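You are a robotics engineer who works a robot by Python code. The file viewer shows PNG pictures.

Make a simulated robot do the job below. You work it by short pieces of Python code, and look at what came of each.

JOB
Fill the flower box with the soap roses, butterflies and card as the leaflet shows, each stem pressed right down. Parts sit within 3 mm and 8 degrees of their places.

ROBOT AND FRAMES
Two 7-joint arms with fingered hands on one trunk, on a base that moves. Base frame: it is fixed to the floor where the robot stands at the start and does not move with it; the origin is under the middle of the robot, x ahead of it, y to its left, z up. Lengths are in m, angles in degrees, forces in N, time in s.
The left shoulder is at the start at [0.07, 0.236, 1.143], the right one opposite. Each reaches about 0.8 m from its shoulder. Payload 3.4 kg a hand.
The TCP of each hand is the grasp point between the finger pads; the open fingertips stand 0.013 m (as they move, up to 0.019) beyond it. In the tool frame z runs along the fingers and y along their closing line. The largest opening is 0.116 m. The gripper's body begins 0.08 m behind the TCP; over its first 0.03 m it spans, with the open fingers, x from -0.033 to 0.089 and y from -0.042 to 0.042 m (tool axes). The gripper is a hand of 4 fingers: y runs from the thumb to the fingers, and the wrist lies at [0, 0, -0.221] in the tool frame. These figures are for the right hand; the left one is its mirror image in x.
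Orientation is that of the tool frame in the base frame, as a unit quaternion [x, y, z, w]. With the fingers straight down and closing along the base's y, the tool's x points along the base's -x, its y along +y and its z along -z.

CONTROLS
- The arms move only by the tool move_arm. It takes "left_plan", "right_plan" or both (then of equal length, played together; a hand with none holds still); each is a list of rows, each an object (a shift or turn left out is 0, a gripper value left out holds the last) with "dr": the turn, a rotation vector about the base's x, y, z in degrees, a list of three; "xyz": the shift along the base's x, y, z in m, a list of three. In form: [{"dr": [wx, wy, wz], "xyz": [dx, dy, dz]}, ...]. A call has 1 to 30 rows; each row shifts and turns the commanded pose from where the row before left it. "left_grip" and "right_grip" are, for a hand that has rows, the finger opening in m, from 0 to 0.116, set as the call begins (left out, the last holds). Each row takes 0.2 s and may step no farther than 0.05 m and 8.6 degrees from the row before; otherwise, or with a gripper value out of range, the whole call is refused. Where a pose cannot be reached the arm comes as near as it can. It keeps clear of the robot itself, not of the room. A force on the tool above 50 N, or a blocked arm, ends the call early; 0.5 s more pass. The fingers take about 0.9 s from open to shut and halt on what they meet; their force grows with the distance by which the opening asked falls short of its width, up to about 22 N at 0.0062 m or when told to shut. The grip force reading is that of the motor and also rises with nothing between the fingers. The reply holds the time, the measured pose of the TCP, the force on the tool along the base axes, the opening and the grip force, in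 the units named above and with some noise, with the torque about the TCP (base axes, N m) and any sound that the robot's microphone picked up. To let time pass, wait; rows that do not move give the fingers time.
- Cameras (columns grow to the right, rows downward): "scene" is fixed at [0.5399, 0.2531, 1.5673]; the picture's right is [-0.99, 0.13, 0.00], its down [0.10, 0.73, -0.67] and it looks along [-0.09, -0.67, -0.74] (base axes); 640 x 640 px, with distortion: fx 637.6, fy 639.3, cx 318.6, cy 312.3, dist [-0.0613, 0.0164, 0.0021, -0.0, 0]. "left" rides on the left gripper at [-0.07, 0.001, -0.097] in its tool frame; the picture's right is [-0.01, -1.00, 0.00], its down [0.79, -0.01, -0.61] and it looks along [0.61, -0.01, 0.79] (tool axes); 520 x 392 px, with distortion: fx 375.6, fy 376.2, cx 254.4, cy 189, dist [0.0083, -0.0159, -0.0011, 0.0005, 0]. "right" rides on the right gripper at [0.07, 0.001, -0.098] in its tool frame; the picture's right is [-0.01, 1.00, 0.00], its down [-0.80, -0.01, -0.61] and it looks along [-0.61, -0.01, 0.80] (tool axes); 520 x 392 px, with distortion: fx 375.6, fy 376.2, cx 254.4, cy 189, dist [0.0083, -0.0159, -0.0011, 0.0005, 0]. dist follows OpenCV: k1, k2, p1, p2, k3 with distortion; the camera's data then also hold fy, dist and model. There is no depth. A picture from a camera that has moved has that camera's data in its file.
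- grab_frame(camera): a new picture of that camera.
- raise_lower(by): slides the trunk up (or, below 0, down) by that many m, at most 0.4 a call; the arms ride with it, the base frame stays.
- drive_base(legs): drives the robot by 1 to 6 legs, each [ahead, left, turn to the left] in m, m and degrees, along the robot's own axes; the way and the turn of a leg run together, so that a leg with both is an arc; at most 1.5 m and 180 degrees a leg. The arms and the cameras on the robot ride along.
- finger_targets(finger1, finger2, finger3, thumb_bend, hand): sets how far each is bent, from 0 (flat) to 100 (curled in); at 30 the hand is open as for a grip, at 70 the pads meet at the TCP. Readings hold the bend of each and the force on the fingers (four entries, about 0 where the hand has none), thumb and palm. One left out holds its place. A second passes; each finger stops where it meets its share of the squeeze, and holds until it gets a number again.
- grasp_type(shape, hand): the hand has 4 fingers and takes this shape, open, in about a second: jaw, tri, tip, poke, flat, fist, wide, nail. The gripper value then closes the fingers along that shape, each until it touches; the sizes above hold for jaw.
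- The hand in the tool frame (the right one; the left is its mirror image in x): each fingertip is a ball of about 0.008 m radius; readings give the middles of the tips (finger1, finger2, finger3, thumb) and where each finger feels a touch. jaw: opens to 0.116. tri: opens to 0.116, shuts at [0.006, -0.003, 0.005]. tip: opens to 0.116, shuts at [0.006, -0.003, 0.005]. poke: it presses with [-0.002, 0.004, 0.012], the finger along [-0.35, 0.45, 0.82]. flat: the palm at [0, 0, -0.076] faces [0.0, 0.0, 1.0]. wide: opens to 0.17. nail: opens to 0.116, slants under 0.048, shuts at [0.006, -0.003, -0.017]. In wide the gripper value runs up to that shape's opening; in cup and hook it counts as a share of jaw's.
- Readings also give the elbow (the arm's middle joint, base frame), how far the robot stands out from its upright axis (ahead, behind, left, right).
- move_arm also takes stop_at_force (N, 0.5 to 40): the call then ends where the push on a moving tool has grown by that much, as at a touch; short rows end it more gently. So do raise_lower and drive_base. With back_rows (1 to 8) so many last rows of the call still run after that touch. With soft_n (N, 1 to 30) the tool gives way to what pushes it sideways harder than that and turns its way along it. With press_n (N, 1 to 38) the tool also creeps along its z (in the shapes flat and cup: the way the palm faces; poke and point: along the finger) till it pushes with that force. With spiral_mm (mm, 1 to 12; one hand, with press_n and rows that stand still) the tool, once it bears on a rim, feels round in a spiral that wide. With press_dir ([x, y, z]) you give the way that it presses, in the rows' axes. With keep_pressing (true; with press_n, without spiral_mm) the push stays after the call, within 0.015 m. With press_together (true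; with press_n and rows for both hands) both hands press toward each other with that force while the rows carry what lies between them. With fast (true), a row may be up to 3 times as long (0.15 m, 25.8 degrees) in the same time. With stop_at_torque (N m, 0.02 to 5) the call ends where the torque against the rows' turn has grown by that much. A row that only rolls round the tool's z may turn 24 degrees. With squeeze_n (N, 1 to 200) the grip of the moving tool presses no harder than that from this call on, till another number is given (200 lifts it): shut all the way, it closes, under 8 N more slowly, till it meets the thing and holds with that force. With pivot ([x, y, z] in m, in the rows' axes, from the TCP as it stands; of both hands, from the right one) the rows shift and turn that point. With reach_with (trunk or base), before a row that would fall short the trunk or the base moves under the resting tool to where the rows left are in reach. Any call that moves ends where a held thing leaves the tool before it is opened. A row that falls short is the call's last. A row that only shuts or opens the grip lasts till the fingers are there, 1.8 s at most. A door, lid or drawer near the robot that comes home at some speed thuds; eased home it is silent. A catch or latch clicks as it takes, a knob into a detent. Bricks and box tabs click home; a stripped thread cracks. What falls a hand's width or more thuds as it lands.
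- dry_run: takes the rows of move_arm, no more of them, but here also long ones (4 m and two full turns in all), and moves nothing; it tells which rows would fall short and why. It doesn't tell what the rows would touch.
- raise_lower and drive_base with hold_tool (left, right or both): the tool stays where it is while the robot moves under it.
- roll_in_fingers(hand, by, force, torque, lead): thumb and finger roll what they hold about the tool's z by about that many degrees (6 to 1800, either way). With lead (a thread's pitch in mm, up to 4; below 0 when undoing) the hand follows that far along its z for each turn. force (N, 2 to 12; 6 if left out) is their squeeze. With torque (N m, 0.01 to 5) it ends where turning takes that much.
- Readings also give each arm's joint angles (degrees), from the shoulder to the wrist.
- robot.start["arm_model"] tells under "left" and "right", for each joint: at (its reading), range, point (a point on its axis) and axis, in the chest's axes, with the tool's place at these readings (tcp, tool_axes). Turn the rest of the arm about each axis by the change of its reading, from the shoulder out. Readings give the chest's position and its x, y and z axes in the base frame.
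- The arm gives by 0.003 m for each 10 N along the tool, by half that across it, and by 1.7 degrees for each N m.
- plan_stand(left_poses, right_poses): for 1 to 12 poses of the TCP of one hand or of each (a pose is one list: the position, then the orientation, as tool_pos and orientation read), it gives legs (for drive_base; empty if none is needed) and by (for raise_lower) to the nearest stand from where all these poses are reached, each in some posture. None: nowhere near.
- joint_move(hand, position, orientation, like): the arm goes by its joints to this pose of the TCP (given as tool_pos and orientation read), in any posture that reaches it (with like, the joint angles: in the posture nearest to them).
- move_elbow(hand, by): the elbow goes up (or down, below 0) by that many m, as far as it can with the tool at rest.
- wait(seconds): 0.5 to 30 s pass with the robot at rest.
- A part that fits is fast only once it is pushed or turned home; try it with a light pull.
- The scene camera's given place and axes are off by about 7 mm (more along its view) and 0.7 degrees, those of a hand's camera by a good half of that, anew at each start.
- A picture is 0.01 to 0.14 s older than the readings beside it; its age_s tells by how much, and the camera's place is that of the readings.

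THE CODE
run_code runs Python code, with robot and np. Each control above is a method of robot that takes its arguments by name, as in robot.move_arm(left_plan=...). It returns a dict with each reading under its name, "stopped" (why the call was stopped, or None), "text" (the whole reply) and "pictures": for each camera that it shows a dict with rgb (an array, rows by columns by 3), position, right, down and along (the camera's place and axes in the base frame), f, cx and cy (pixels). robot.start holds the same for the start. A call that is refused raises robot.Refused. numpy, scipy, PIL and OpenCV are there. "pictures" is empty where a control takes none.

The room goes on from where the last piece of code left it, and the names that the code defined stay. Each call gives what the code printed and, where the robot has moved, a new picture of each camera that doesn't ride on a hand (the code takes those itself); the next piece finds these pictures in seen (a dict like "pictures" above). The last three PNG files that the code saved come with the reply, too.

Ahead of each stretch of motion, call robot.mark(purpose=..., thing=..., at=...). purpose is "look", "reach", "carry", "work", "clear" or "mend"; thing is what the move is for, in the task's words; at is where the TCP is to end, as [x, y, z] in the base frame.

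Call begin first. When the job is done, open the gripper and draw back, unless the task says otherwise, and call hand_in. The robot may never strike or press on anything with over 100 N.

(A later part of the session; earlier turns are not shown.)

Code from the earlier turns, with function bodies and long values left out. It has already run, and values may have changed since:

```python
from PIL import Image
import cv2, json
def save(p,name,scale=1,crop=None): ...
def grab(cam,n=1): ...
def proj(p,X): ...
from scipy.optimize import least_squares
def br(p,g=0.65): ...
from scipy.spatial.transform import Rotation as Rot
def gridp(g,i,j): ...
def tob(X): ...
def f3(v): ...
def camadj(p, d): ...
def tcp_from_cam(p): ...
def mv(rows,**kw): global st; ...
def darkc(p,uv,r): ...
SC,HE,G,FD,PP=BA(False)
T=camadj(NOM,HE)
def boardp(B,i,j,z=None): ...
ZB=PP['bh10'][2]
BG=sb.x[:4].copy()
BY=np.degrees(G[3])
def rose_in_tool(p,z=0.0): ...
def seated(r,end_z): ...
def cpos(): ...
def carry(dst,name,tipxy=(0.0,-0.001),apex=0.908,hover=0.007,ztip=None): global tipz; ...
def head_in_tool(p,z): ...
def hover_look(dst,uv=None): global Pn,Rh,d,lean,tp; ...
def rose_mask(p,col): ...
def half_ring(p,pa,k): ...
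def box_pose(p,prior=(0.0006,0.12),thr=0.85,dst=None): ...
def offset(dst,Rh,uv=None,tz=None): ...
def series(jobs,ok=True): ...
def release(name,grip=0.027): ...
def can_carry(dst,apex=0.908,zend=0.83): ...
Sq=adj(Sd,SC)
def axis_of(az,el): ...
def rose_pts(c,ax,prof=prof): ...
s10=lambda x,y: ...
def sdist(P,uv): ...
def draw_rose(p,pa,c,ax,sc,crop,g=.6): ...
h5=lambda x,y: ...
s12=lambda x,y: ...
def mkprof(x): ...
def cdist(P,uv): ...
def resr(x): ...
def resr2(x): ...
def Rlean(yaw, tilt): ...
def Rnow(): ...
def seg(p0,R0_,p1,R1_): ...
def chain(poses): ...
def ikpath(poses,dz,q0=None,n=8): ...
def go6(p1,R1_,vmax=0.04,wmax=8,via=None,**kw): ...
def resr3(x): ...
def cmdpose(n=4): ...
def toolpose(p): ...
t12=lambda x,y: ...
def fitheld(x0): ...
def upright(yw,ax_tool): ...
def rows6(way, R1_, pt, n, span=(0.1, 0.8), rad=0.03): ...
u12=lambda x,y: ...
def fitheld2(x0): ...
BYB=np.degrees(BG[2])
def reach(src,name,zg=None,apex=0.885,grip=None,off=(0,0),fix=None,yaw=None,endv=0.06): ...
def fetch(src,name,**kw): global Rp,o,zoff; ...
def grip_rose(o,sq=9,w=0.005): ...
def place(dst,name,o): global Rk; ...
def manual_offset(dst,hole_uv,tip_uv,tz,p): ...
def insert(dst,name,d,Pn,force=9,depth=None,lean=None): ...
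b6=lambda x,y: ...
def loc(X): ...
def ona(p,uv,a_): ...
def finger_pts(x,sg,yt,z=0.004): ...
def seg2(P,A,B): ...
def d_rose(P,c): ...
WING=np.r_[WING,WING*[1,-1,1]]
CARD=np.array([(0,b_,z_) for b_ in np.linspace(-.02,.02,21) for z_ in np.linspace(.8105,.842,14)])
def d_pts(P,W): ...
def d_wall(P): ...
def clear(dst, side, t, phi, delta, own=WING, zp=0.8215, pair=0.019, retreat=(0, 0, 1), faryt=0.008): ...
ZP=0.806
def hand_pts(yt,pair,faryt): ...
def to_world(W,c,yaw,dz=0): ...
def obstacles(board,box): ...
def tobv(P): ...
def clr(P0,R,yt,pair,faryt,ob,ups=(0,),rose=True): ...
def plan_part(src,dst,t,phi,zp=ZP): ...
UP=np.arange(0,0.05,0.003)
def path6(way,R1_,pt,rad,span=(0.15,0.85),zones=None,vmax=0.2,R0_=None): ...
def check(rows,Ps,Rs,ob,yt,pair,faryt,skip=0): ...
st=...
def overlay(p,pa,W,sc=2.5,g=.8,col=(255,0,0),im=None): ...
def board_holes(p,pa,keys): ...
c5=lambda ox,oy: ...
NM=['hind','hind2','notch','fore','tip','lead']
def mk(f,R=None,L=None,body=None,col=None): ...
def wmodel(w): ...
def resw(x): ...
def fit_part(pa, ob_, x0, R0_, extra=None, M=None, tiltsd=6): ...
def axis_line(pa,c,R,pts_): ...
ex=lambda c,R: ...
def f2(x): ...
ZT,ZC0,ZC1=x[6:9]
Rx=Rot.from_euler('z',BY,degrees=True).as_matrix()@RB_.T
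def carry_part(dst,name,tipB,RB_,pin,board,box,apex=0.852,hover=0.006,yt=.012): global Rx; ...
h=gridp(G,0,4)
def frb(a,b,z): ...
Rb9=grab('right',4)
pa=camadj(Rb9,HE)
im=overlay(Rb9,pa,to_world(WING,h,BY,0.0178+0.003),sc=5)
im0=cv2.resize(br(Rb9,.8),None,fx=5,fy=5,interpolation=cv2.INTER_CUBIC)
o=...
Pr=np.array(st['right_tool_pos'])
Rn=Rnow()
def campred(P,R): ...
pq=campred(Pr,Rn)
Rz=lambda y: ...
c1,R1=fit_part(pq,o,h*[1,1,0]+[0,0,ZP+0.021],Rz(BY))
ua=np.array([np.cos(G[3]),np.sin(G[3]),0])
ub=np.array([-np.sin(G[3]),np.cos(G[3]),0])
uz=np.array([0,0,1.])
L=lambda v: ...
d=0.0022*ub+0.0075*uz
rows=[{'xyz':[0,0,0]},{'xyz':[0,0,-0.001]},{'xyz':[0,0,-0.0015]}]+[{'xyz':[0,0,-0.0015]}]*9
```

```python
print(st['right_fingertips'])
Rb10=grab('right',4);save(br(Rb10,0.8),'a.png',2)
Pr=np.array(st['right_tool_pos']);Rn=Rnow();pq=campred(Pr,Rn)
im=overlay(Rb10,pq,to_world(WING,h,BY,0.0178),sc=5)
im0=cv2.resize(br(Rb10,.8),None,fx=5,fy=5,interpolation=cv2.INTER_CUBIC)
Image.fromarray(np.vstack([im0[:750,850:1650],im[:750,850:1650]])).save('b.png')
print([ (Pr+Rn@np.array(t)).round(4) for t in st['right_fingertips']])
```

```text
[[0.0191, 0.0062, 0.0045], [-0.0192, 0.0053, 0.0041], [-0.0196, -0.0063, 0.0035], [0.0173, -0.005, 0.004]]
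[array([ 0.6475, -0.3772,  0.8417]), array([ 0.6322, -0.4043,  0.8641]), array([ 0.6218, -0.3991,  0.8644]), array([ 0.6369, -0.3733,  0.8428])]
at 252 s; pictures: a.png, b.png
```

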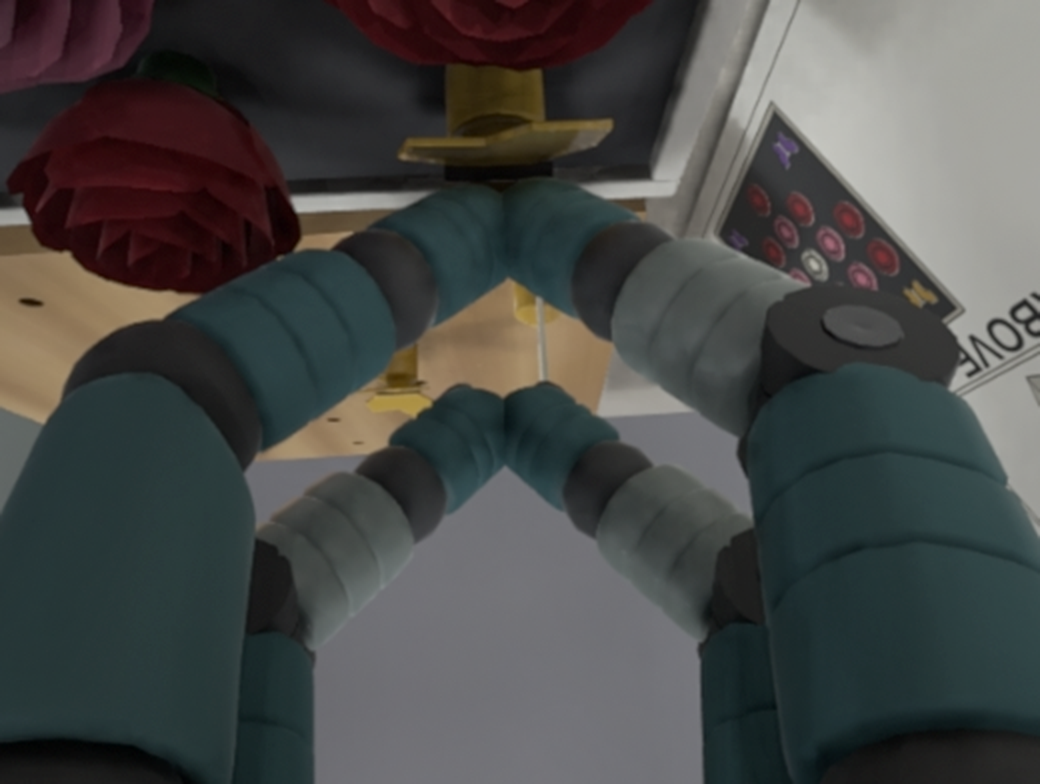

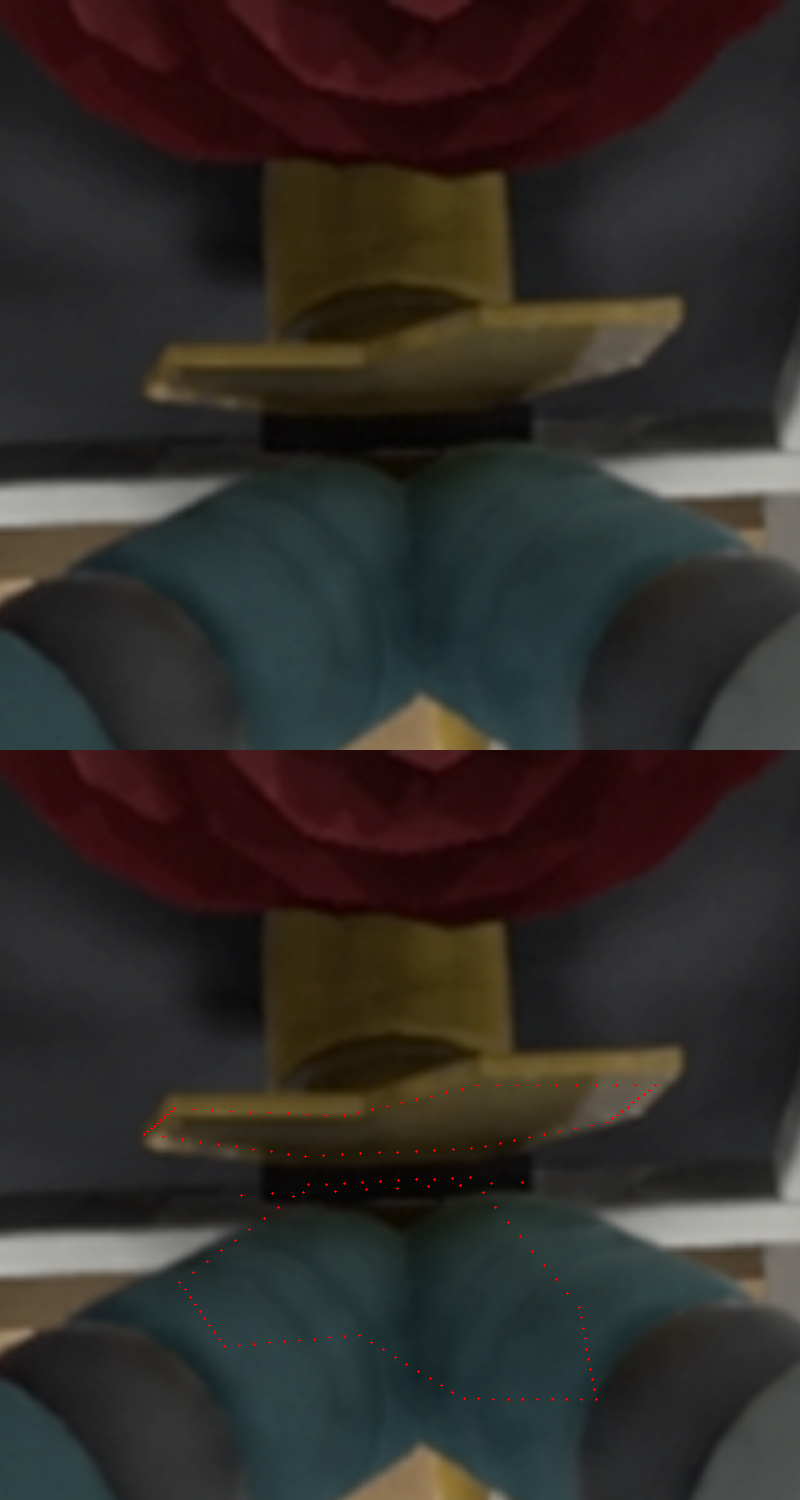

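```python
DZ=0.0178
def plan_part(src,dst,t,phi,zp=ZP):
    pin=np.array([0.019*np.sign(t),0,0.0045]);Rb=Rlean(BYB-90+phi,t);Rx=Rlean(BY-90+phi,t)
    return Rb,boardp(BG,*src,zp)-Rb@pin,Rx,gridp(G,*dst)*[1,1,0]+[0,0,zp+DZ]-Rx@pin,pin
def obstacles(board,box):
    ob={}
    for k in board: ob['b%d%d'%k]=to_world(CARD if k==(0,0) else WING,boardp(BG,*k),BYB)
    for k in box: ob['x%d%d'%k]=to_world(CARD if k==(0,2) else WING,gridp(G,*k),BY,DZ)
    return ob
for t in (-15,-20,-25,-30,-35):
    Rb,pb,Rx_,px,pin_=plan_part((1,1),(0,0),t,0)
    print(t,pb,px)
    print('  board open',clr(pb,Rb,0.025,pin_[0],0.025,obstacles([(0,0),(1,1),(1,3),(1,4)],[(0,4)]),UP),'shut',clr(pb,Rb,0.012,pin_[0],0.006,obstacles([(0,0),(1,1),(1,3),(1,4)],[(0,4)])))
    for up in (0,0.006,0.012,0.016,0.018):
        print('  box',up,clr(px+[0,0,up],Rx_,0.012,pin_[0],0.006,obstacles([],[(0,4)])),clr(px+[0,0,up],Rx_,0.020,pin_[0],0.020,obstacles([],[(0,4)])))
```

```text
-15 [ 0.5375 -0.492   0.8153] [ 0.7386 -0.1843  0.8331]
  board open {'b00': 0.1, 'b11': 5.8} shut {'b00': 4.8, 'b11': -0.9}
  box 0 {'rose': -1.4, 'wall': 9.2} {'rose': -5.6, 'wall': 4.3}
  box 0.006 {'rose': 2.8} {'rose': -1.8, 'wall': 8.5}
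  box 0.012 {'rose': 7.0} {'rose': 1.6}
  box 0.016 {'rose': 9.5} {'rose': 3.8}
  box 0.018 {'rose': 10.8} {'rose': 5.0}
-20 [ 0.5371 -0.4928  0.8167] [ 0.7382 -0.1851  0.8345]
  board open {'b00': 3.0, 'b11': 5.8} shut {'b00': 7.9, 'b11': -1.3}
  box 0 {'rose': -1.4, 'wall': 10.3} {'rose': -5.5, 'wall': 4.3}
  box 0.006 {'rose': 2.7} {'rose': -1.8, 'wall': 8.5}
  box 0.012 {'rose': 6.9} {'rose': 1.5}
  box 0.016 {'rose': 9.4} {'rose': 3.8}
  box 0.018 {'rose': 10.6} {'rose': 4.9}
-25 [ 0.5367 -0.4937  0.8181] [ 0.7377 -0.186   0.8359]
  board open {'b00': 6.0, 'b11': 5.7} shut {'b00': 11.4, 'b11': -1.7}
  box 0 {'rose': -1.3, 'wall': 10.2} {'rose': -5.4, 'wall': 4.2}
  box 0.006 {'rose': 2.6} {'rose': -1.9, 'wall': 8.5}
  box 0.012 {'rose': 6.8} {'rose': 1.4}
  box 0.016 {'rose': 9.3} {'rose': 3.7}
  box 0.018 {'rose': 10.5} {'rose': 4.9}
-30 [ 0.5363 -0.4947  0.8194] [ 0.7372 -0.187   0.8372]
  board open {'b00': 8.9, 'b11': 5.7} shut {'b11': -2.1}
  box 0 {'rose': -1.2, 'wall': 10.0} {'rose': -5.3, 'wall': 4.2}
  box 0.006 {'rose': 2.6} {'rose': -2.0, 'wall': 8.5}
  box 0.012 {'rose': 6.6} {'rose': 1.3}
  box 0.016 {'rose': 9.1} {'rose': 3.6}
  box 0.018 {'rose': 10.3} {'rose': 4.8}
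-35 [ 0.5358 -0.4958  0.8206] [ 0.7367 -0.1881  0.8384]
  board open {'b00': 11.8, 'b11': 5.7} shut {'b11': -2.3}
  box 0 {'rose': -1.1, 'wall': 9.8} {'rose': -5.3, 'wall': 4.2}
  box 0.006 {'rose': 2.4} {'rose': -2.1, 'wall': 8.5}
  box 0.012 {'rose': 6.3} {'rose': 1.2}
  box 0.016 {'rose': 8.9} {'rose': 3.5}
  box 0.018 {'rose': 10.2} {'rose': 4.7}
at 252 s; pictures: none, as the robot has not moved
```

```python
def reach_plan(src,dst,t,board,box,apex=0.885,hov=0.035,phi=0,pt=np.array([0,0,0.0045]),span=(0.15,0.9),yt=0.025):
    Rb,pb,Rx_,px,pin_=plan_part(src,dst,t,phi)
    a=cpos()+Rnow()@pt;e=pb+[0,0,hov]+Rb@pt
    way=[a,np.r_[a[:2],apex],np.r_[e[:2],apex],e]
    rows,Ps,Rs=path6(way,Rb,pt,rad=[(0.02,0.04),(0.05,0.03)],span=span)
    ok=check(rows+[{'xyz':[0,0,-hov]}],Ps,Rs,obstacles(board,box),yt,pin_[0],yt,skip=2)
    return rows,Ps,Rs,(Rb,pb,Rx_,px,pin_),ok
for t in (-25,-30):
    rows,Ps,Rs,pl,ok=reach_plan((1,1),(0,0),t,[(0,0),(1,1),(1,3),(1,4)],[(0,4)])
    Rb,pb,Rx_,px,pin_=pl
    rr=chain([(Ps[len(Ps)//2],Rs[len(Ps)//2]),(pb+[0,0,0.035],Rb),(pb,Rb),(pb+[0,0,0.09],Rb),(px+[0,0,0.075],Rx_),(px+[0,0,0.012],Rx_)])
    print(t,robot.dry_run(right_plan=rr)['text'])
```

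```text
13 rows {'rose': 8.4} every row is in reach
-25 every row is in reach
right fingertips at the last pose, as now bent (base frame): [[0.753, -0.171, 0.852], [0.736, -0.202, 0.837], [0.726, -0.197, 0.837], [0.742, -0.167, 0.852]]
14 rows {'rose': 6.6} every row is in reach
-30 every row is in reach
right fingertips at the last pose, as now bent (base frame): [[0.752, -0.172, 0.855], [0.736, -0.202, 0.837], [0.726, -0.197, 0.837], [0.742, -0.169, 0.855]]
at 252 s; pictures: scene
```

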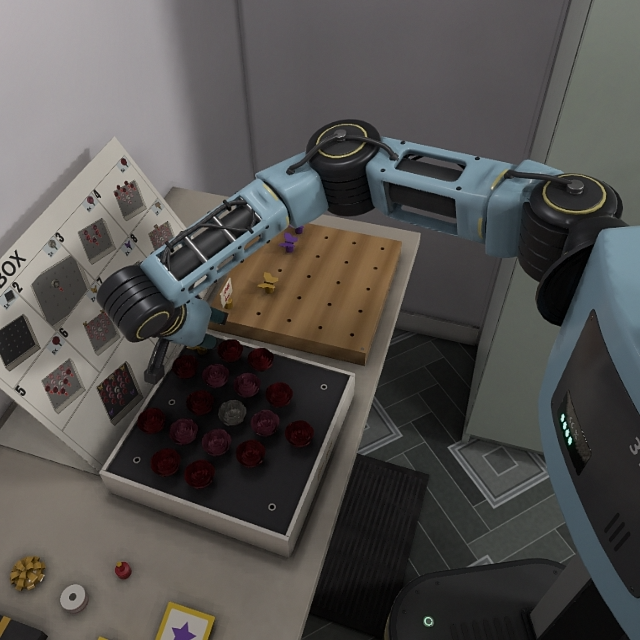

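```python
rows,Ps,Rs,pl,ok=reach_plan((1,1),(0,0),-30,[(0,0),(1,1),(1,3),(1,4)],[(0,4)],yt=0.019)
Rb,pb,Rx_,px,pin=pl
if ok:
    robot.mark(purpose='reach',thing='yellow butterfly',at=f3(pb))
    mv(rows,right_grip=0.022)
    Rc1=grab('right',4);Pr=np.array(st['right_tool_pos']);Rn=Rnow();pq=campred(Pr,Rn)
    print(Pr,tcp_from_cam(Rc1)[0],cpos(),st['right_joint angles'])
    im=overlay(Rc1,pq,to_world(WING,boardp(BG,1,1),BYB),sc=2.5)
    im=overlay(Rc1,pq,np.array([boardp(BG,i,j) for i in range(4) for j in range(4)]),im=im,col=(0,255,0))
    Image.fromarray(im).save('a.png')
```

```text
14 rows {'rose': 10.6} every row is in reach
t 255.2 stop None pos [0.5372, -0.4945, 0.853] rot [   0.5   30.1 -114.4] F [0.1, 0.6, 0.4] T [0.02, 0.0, -0.01] gap 0.0224 0.1 ff [0.0, 0.1, 0.0, 0.0, 0.1, 0.1]
  | right joints allow a turn about the tool's z of: [170.0, -170.0]
[ 0.5372 -0.4945  0.853 ] [ 0.535  -0.4917  0.8543] [ 0.5361 -0.4947  0.8549] [73.0, 96.2, -91.4, 82.2, 126.2, -69.5, -1.0]
at 255 s; pictures: scene, a.png
```

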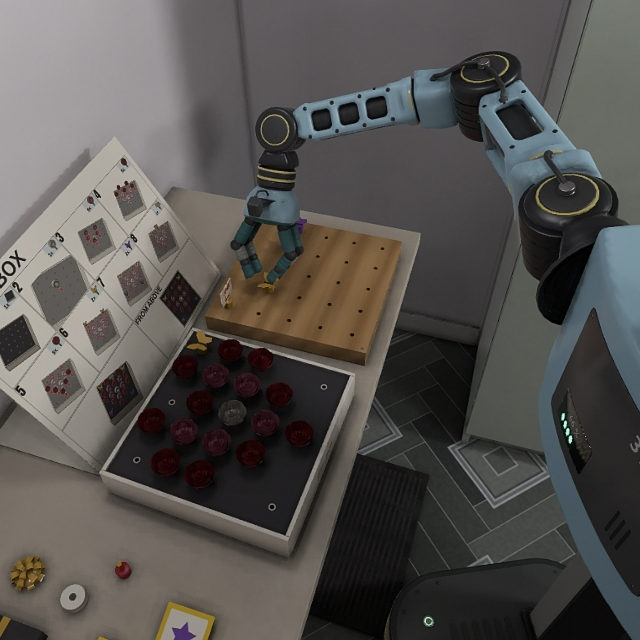

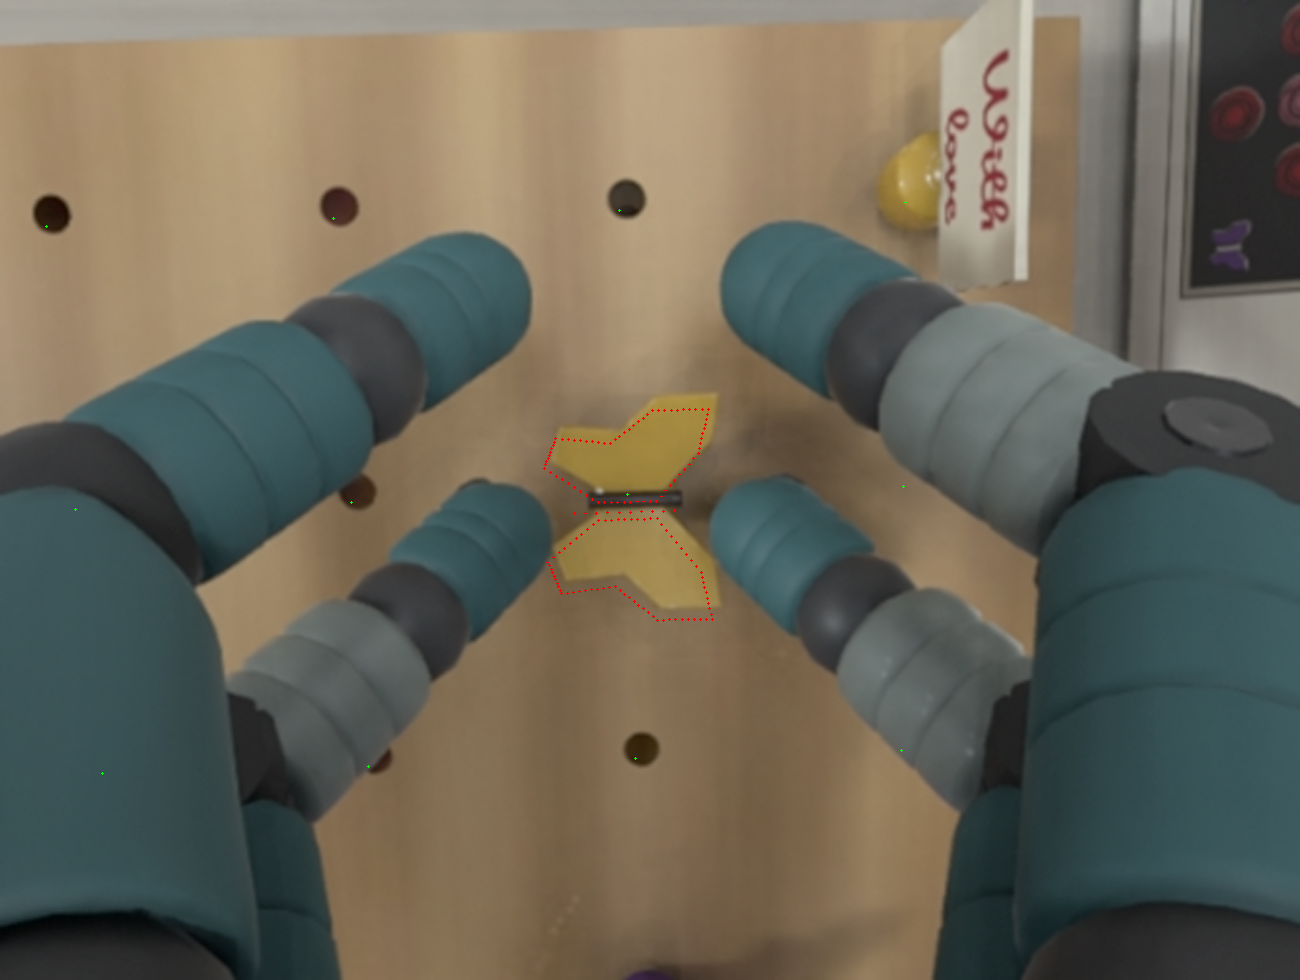

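```python
def handfit(p,Pr,Rn,pts,prior=(0.002,0.4)):
    # pts: list of (world point, uv); returns true TCP and rotation
    W=np.array([a for a,b in pts]);U=np.array([b for a,b in pts])
    def pose(x): return Pr+x[:3],Rot.from_rotvec(x[3:]).as_matrix()@Rn
    f=lambda x:np.r_[x[:3]/prior[0],x[3:]/np.radians(prior[1]),((proj(campred(*pose(x)),W)-U)/.4).ravel()]
    s=least_squares(f,np.zeros(6),x_scale=.001,loss='soft_l1');print('handfit d',s.x[:3].round(4),np.degrees(s.x[3:]).round(2),'res',(f(s.x)[6:]*.4).round(1));return pose(s.x)
pts=[(boardp(BG,*k),darkc(Rc1,np.array(uv)/2.5,r)) for k,uv,r in [((3,0),(52,214),11),((2,0),(339,206),11),((1,0),(627,198),11),((1,2),(641,749),10)]]
Pt,Rt=handfit(Rc1,Pr,Rn,pts)
pq=campred(Pt,Rt)
save(br(Rc1,.8),'a.png',5,(200,140,310,260))
Image.fromarray(overlay(Rc1,pq,to_world(WING,boardp(BG,1,1),BYB),sc=5)[700:1300,1000:1550]).save('b.png')
print(Pt,pb, Pt+Rt@pin-boardp(BG,1,1,ZP))
```

```text
handfit d [-0.002  -0.0012 -0.0002] [0.01 0.04 0.07] res [-0.   0.  -0.1  0.1  0.1 -0.1 -0.1 -0. ]
[ 0.5352 -0.4957  0.8528] [ 0.5363 -0.4947  0.8194] [-0.001  -0.001   0.0334]
at 255 s; pictures: a.png, b.png
```

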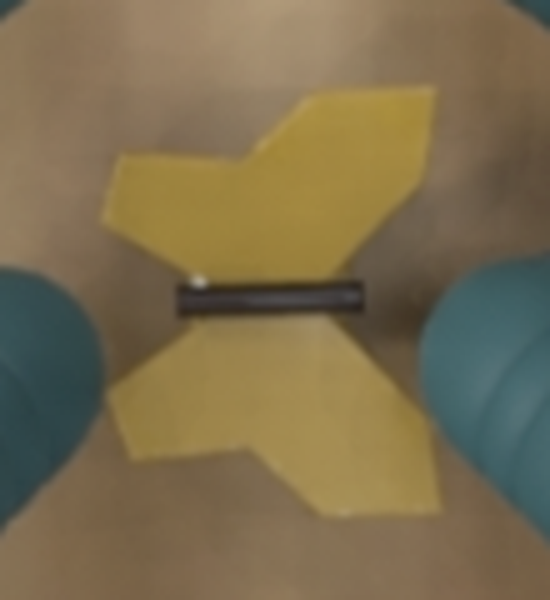

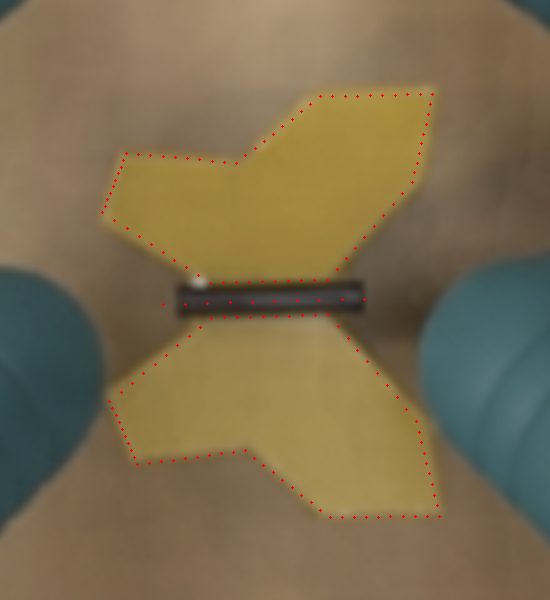

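```python
d=(pb-Pt)*0.6+(pb-cpos())*0.4
rows=[{'xyz':L([d[0],d[1],-0.005])}]+[{'xyz':[0,0,float((d[2]+0.005)/6)]}]*6
r=mv(rows,right_grip=0.034,stop_at_force=2.5)
Rc2=grab('right',4);Pr=np.array(st['right_tool_pos']);Rn=Rnow();pq=campred(Pr+[-0.002,-0.0012,0],Rn)
print(Pr,cpos(),st['right_fingertips'])
im=overlay(Rc2,pq,to_world(WING,boardp(BG,1,1),BYB),sc=2.5)
im=overlay(Rc2,pq,np.array([boardp(BG,i,j) for i in range(4) for j in range(4)]),im=im,col=(0,255,0))
Image.fromarray(im).save('a.png')
```

```text
t 257.2 stop None pos [0.5368, -0.4931, 0.8197] rot [   0.1   29.9 -114.4] F [0.1, -0.3, 0.2] T [-0.01, -0.02, 0.0] gap 0.0342 0.0 ff [0.0, 0.0, 0.0, 0.0, 0.0, 0.1]
  | right joints allow a turn about the tool's z of: [170.0, -160.0]
[ 0.5368 -0.4931  0.8197] [ 0.537  -0.4942  0.8204] [[0.0185, 0.0245, 0.0054], [-0.0183, 0.0248, 0.0046], [-0.0189, -0.0246, 0.0047], [0.0181, -0.0254, 0.0041]]
at 257 s; pictures: scene, a.png
```

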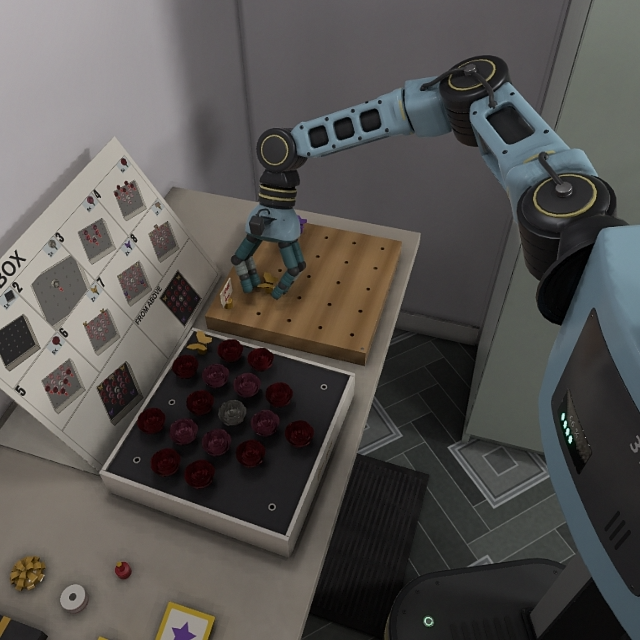

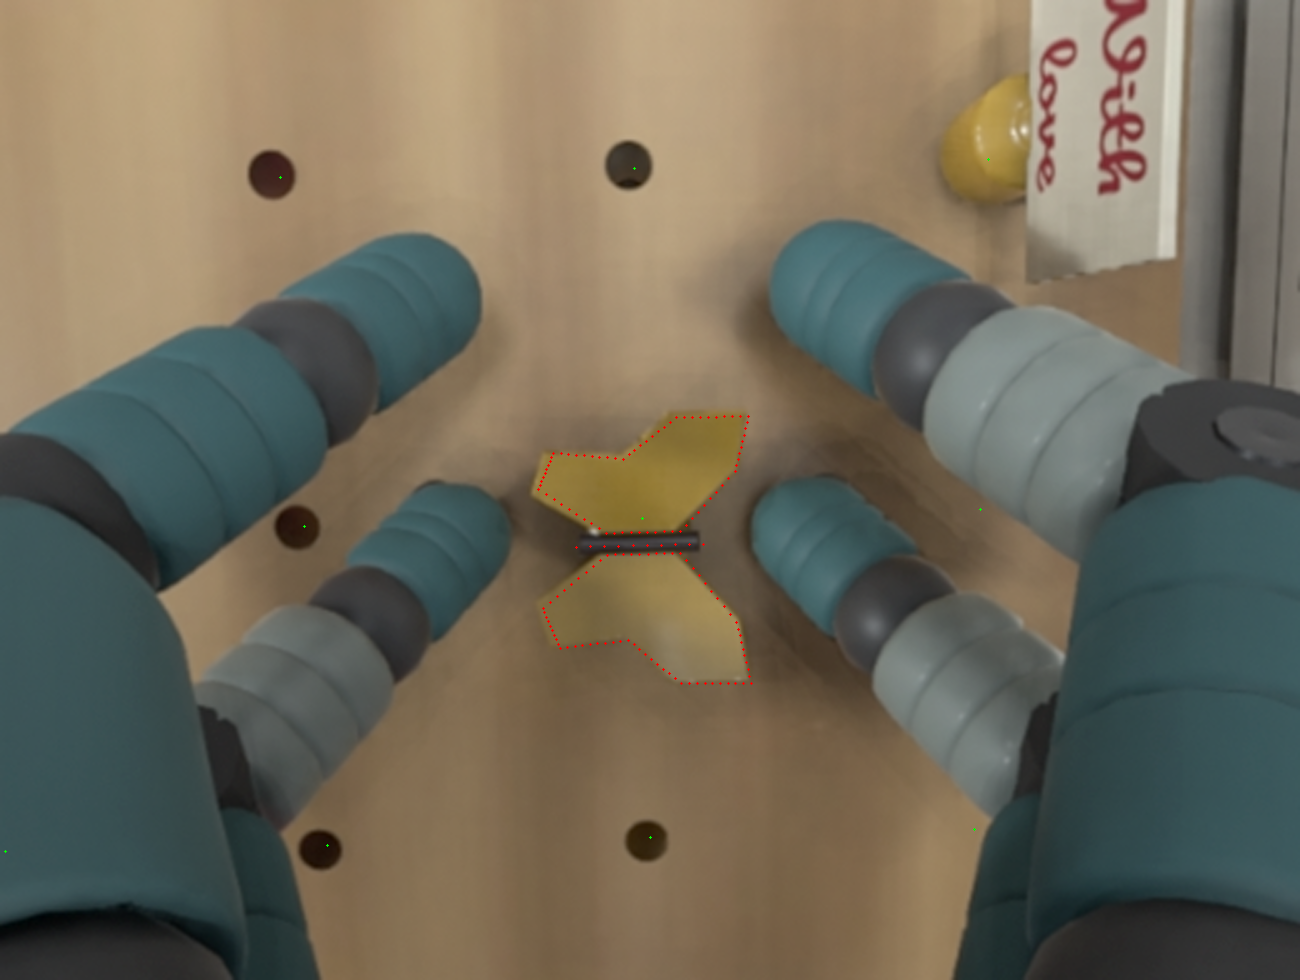

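```python
HO=[((2,0),(272,174),14),((1,0),(629,165),14),((2,1),(297,527),13),((2,2),(320,849),12),((1,2),(646,840),12)]
pts=[(boardp(BG,*k),darkc(Rc2,np.array(uv)/2.5,r)) for k,uv,r in HO]
Pt,Rt=handfit(Rc2,Pr,Rn,pts)
e=boardp(BG,1,1,ZP)-(Pt+Rt@pin);print(e,e@ua,e@ub)
print(proj(T,[[-0.0186,0,0.0045]])*2.5)
```

```text
handfit d [-0.0014 -0.0017 -0.0012] [ 0.1  -0.07 -0.12] res [-0.2  0.1  0.1 -0.   0.3  0.  -0.1 -0.1 -0.1 -0. ]
[0.0009 0.0001 0.0009] 0.0007304218667604656 0.0005241945017487365
[[631.4986 533.4849]]
at 257 s; pictures: none, as the robot has not moved
```

```python
r=mv([{'xyz':[0.0005,0,0]}]+[{'xyz':[0,0,0]}]*5,right_grip=0.0,squeeze_n=12)
Rc3=grab('right',4);Pr=np.array(st['right_tool_pos']);Rn=Rnow()
print(st['right_fingertips'],st.get('right_touch'))
pts=[(boardp(BG,*k),darkc(Rc3,np.array(uv)/2.5,r)) for k,uv,r in HO if k in((2,0),(1,0),(1,2))]
Pt,Rt=handfit(Rc3,Pr,Rn,pts);pq=campred(Pt,Rt)
im=overlay(Rc3,pq,to_world(WING,boardp(BG,1,1),BYB),sc=2.5)
Image.fromarray(im).save('a.png')
```

```text
t 259.9 stop None pos [0.5372, -0.4931, 0.8197] rot [   0.1   29.9 -114.4] F [0.8, 0.2, -0.3] T [-0.02, -0.01, -0.03] gap 0.0041 11.8 ff [0.0, 10.6, 10.6, 0.1, 0.0, 0.0]
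  | right joints allow a turn about the tool's z of: [170.0, -160.0]
[[0.0184, 0.0037, 0.0039], [-0.0187, 0.0134, 0.0041], [-0.0181, -0.0116, 0.0036], [0.018, -0.0056, 0.005]] [None, [-0.0191, 0.0078, 0.0039], [-0.0187, -0.007, 0.0041], None]
handfit d [-0.0013 -0.0018 -0.0014] [ 0.03 -0.05 -0.1 ] res [-0.   0.2  0.2 -0.1 -0.1 -0. ]
at 260 s; pictures: scene, a.png
```

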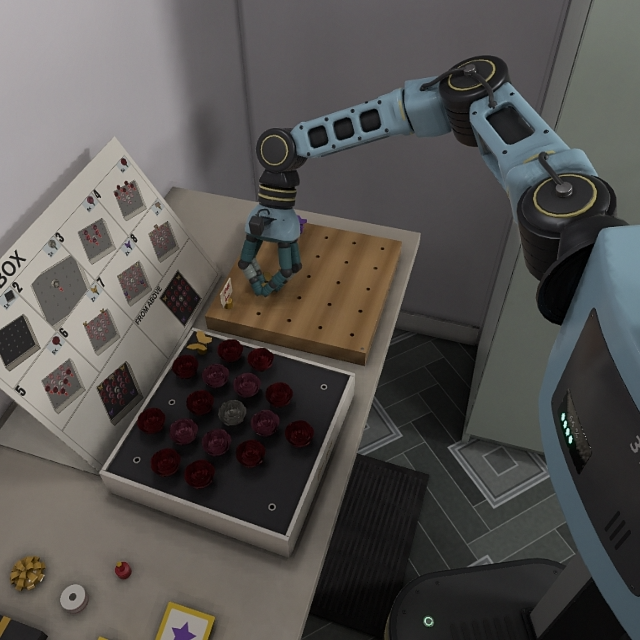

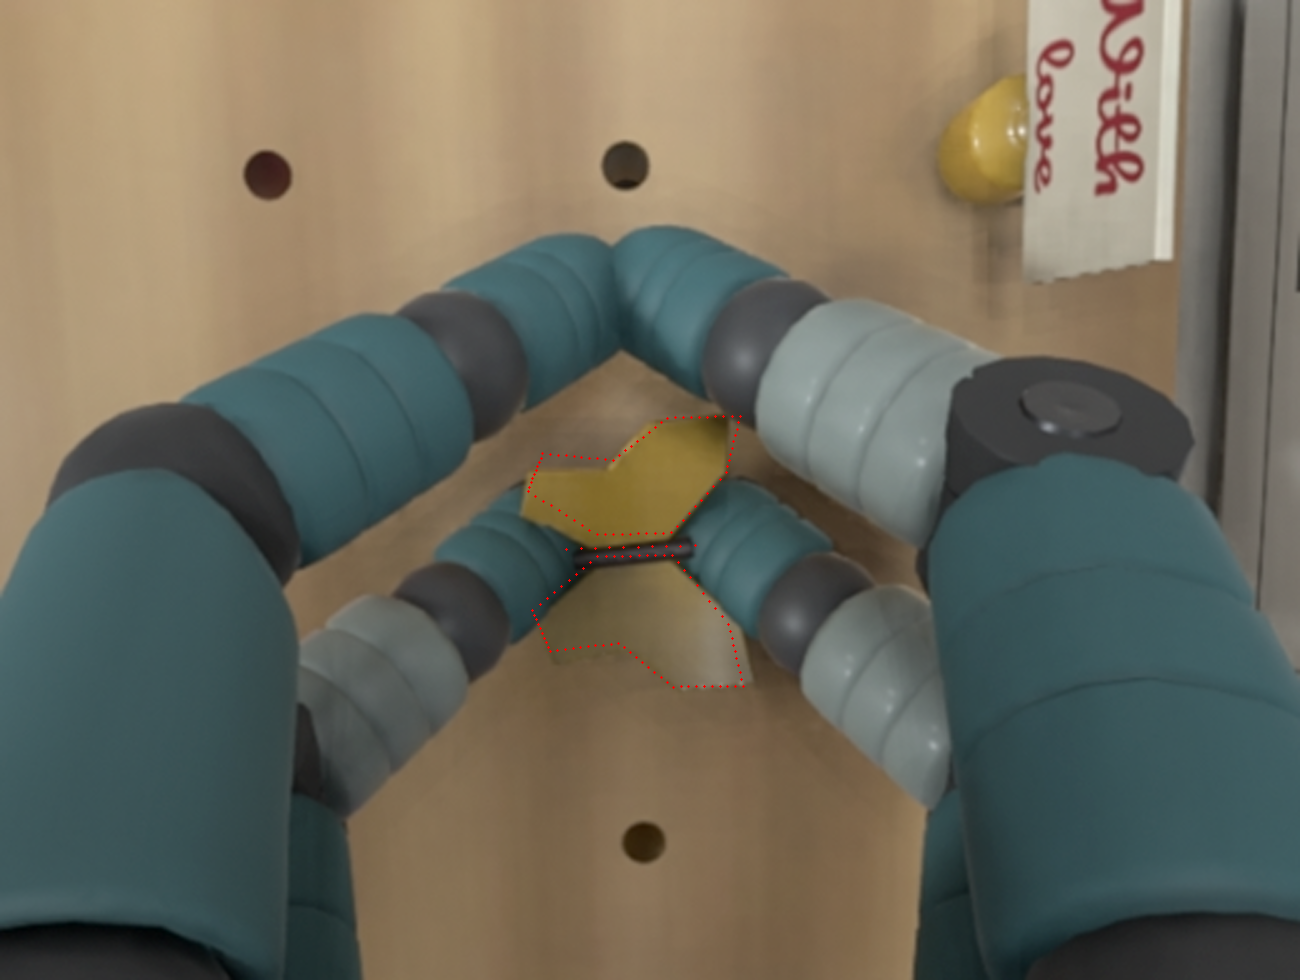

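```python
save(br(Rc3,.7),'a.png',8,(200,155,315,285))
```

```text
at 260 s; pictures: a.png
```

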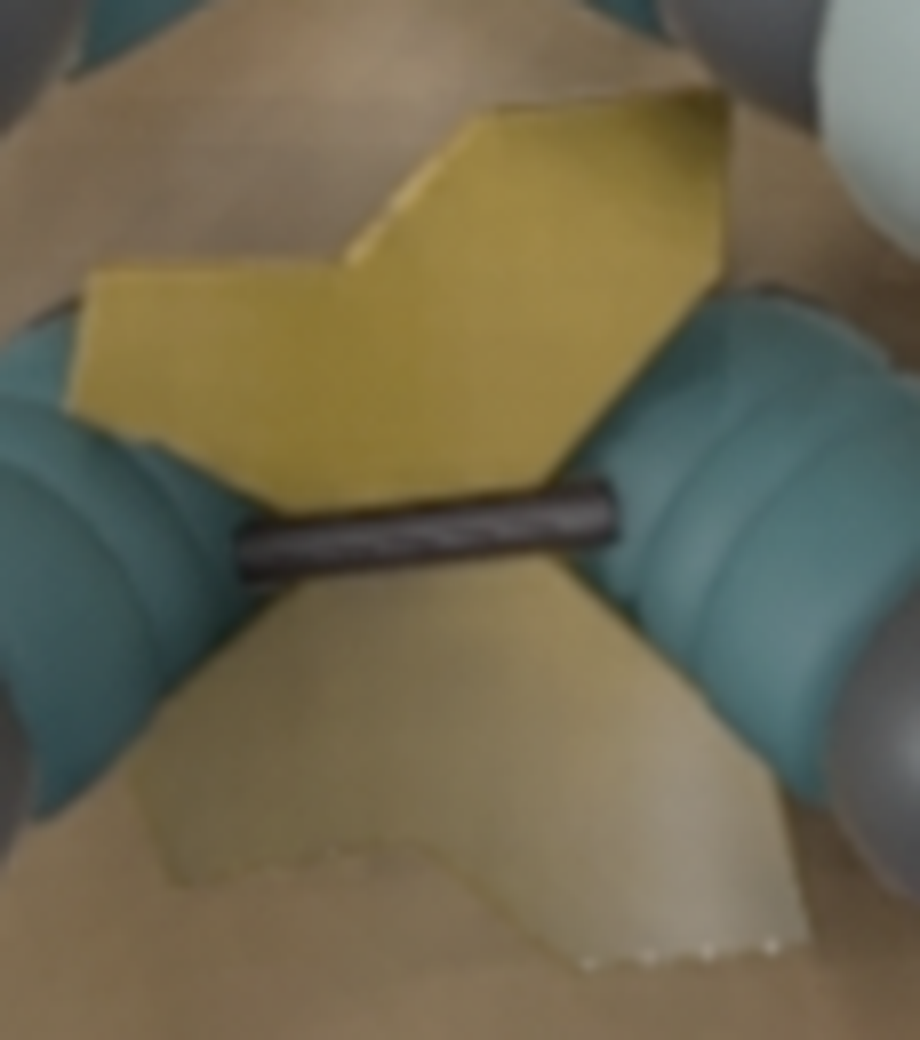

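```python
c8=lambda ox,oy:(lambda x,y:np.array([ox+x/8-.5,oy+y/8-.5]))
o=mk(c8(200,155),L=[(66,408),(91,268),(347,263),(484,107),(730,87),(723,272)],R=[None,(176,887),(410,842),(580,970),(810,945),(773,772)],body=[(238,553),(617,512)])
b0=boardp(BG,1,1)
ex=lambda c,R:np.r_[((c+R@[0,0,ZB-ZP])[:2]-b0[:2])/0.0007,((c+R@[0,0,ZT-ZP])[:2]-b0[:2])/0.0012]
c1,R1=fit_part(pq,o,boardp(BG,1,1,ZP),Rz(BYB),extra=ex)
print(c1-boardp(BG,1,1,ZP))
c2,R2=fit_part(pq,o,boardp(BG,1,1,ZP),Rz(BYB))
print(c2-boardp(BG,1,1,ZP), c2+R2@[0,0,ZT-ZP]-boardp(BG,1,1,ZT), c1+R1@[0,0,ZT-ZP]-boardp(BG,1,1,ZT))
cB=Rt.T@(c1-Pt);RB_=Rt.T@R1;tipB=cB+RB_@[0,0,ZT-ZP];print(cB,tipB)
```

```text
cost 15.8 pos [ 0.5297 -0.5087  0.8038] yaw,pitch,roll [ 4.8 -0.1  1.4] sd [0.0002 0.0002 0.0005] [0.3 0.9 0.9]
[-0.0007 -0.0011 -0.0022]
cost 14.2 pos [ 0.5294 -0.5091  0.8032] yaw,pitch,roll [ 4.7  0.7 -0.5] sd [0.0003 0.0004 0.0007] [0.3 1.4 1.7]
[-0.001  -0.0014 -0.0028] [-0.0016 -0.0016 -0.0027] [-0.0002 -0.0002 -0.0022]
[-0.0204  0.0001  0.005 ] [-0.0408  0.0001  0.0426]
at 260 s; pictures: none, as the robot has not moved
```

```python
c1=c1+[0.0001,0.0002,0.0017]
cB=Rt.T@(c1-Pt);RB_=Rt.T@R1;tipB=cB+RB_@[0,0,ZT-ZP];print(cB,tipB)
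OFF=np.array([-0.0005,-0.0005,0])
def carry_part(dst,name,tipB,RB_,pin,board,box,apex=0.852,hover=0.006,yt=.012,off=np.zeros(3),go=True,rad=[(0.022,0.04),(0.05,0.022)],span=(0.2,0.8)):
    global Rx
    Rx=Rz(BY)@RB_.T;h=gridp(G,*dst)
    a=cpos()+Rnow()@tipB;e=h+[0,0,hover]+off
    way=[a,np.r_[a[:2],apex],np.r_[e[:2],apex],e]
    rows,Ps,Rs=path6(way,Rx,tipB,rad=rad,span=span,zones=[(0,0.03,0.07),(-0.012,0,0.05)])
    W=np.array([p+R@tipB for p,R in zip(Ps,Rs)]);print(np.c_[np.array([tob(w) for w in W])].round(3).T)
    ok=check(rows+[{'xyz':[0,0,-0.02]}],Ps,Rs,obstacles(board,box),yt,pin[0],.006)
    if not(ok and go): return None
    robot.mark(purpose='carry',thing=name,at=f3(Ps[-1]));return mv(rows)
carry_part((0,0),'yellow butterfly',tipB,RB_,pin,[(0,0),(1,3),(1,4)],[(0,4)],apex=0.858,off=OFF,go=False)
```

```text
[-0.0193  0.0001  0.0036] [-0.0398  0.0001  0.0412]
[[ 0.06   0.06   0.06   0.06   0.06   0.06   0.063  0.066  0.07   0.074  0.078  0.082  0.086  0.09   0.094  0.097  0.098  0.098  0.098]
 [-0.266 -0.266 -0.266 -0.266 -0.266 -0.263 -0.242 -0.206 -0.169 -0.131 -0.093 -0.055 -0.018  0.02   0.058  0.087  0.097  0.097  0.097]
 [ 0.765  0.773  0.786  0.8    0.824  0.847  0.857  0.858  0.858  0.858  0.858  0.858  0.858  0.858  0.858  0.852  0.836  0.825  0.818]]
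19 rows {} every row is in reach
at 260 s; pictures: scene
```

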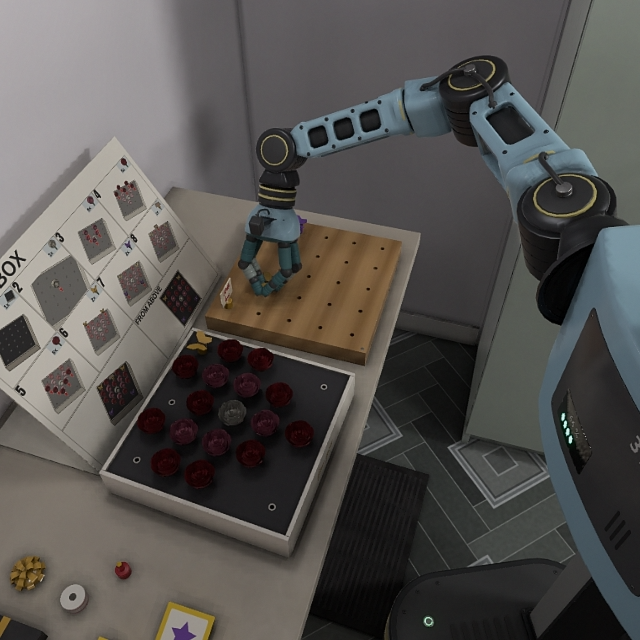

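```python
r=carry_part((0,0),'yellow butterfly',tipB,RB_,pin,[(0,0),(1,3),(1,4)],[(0,4)],apex=0.858,off=OFF)
h=gridp(G,0,0)
Rc4=grab('right',4);S=grab('scene',6);Pr=np.array(st['right_tool_pos']);Rn=Rnow();pq=campred(Pr,Rn)
print('tip-hole',Pr+Rn@tipB-h,cpos()+Rn@tipB-h,st['right_joint angles'])
def scene_zoom(S,h,name,sc=12,w=35,g=0.7):
    u=proj(Sq,[h])[0];ox,oy=int(u[0])-w,int(u[1])-w-10
    im=cv2.resize(br(S,g)[oy:oy+2*w,ox:ox+2*w],None,fx=sc,fy=sc,interpolation=cv2.INTER_CUBIC);im0=im.copy()
    for z in (0,0.003,0.006,0.009,0.012,0.015,0.02,0.03):
        uv=(proj(Sq,[h+[0,0,z]])[0]+.5-[ox,oy])*sc; cv2.circle(im,(int(uv[0]),int(uv[1])),3,(255,0,0),-1)
    Image.fromarray(np.hstack([im0,im])).save(name);return ox,oy
print(scene_zoom(S,h,'b.png'))
def part_pts(P,R,M=WING): return (np.vstack([M,[[0,0,ZT]]])-[0,0,ZP])@(R@RB_).T+P+R@cB
im=overlay(Rc4,pq,part_pts(Pr,Rn),sc=2.5)
E=[frb(a,w,0.8135) for w in (0.128,0.1335) for a in np.linspace(0.0,w,25)]+[frb(w,b,0.8135) for w in (0.128,0.1335) for b in np.linspace(0,w,25)]+[h,gridp(G,0,2)]
Image.fromarray(overlay(Rc4,pq,np.array(E),im=im,col=(0,255,0))).save('a.png')
```

```text
[[ 0.06   0.06   0.06   0.06   0.06   0.06   0.063  0.066  0.07   0.074  0.078  0.082  0.086  0.09   0.094  0.097  0.098  0.098  0.098]
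 [-0.266 -0.266 -0.266 -0.266 -0.266 -0.263 -0.242 -0.206 -0.169 -0.131 -0.093 -0.055 -0.018  0.02   0.058  0.087  0.097  0.097  0.097]
 [ 0.765  0.773  0.786  0.8    0.824  0.847  0.857  0.858  0.858  0.858  0.858  0.858  0.858  0.858  0.858  0.852  0.836  0.825  0.818]]
19 rows {} every row is in reach
t 264.0 stop None pos [0.7388, -0.1866, 0.8738] rot [   0.1   28.8 -122. ] F [0.6, -0.3, 0.5] T [0.02, -0.01, 0.04] gap 0.0041 12.0 ff [0.1, 10.3, 10.3, 0.1, 0.0, 0.0]
  | right joints allow a turn about the tool's z of: [110.0, -230.0]
tip-hole [0.0002 0.0003 0.006 ] [-0.0002 -0.0001  0.0061] [80.3, 51.1, -88.1, 82.9, 99.1, -58.1, 59.1]
(101, 414)
at 264 s; pictures: scene, b.png, a.png
```

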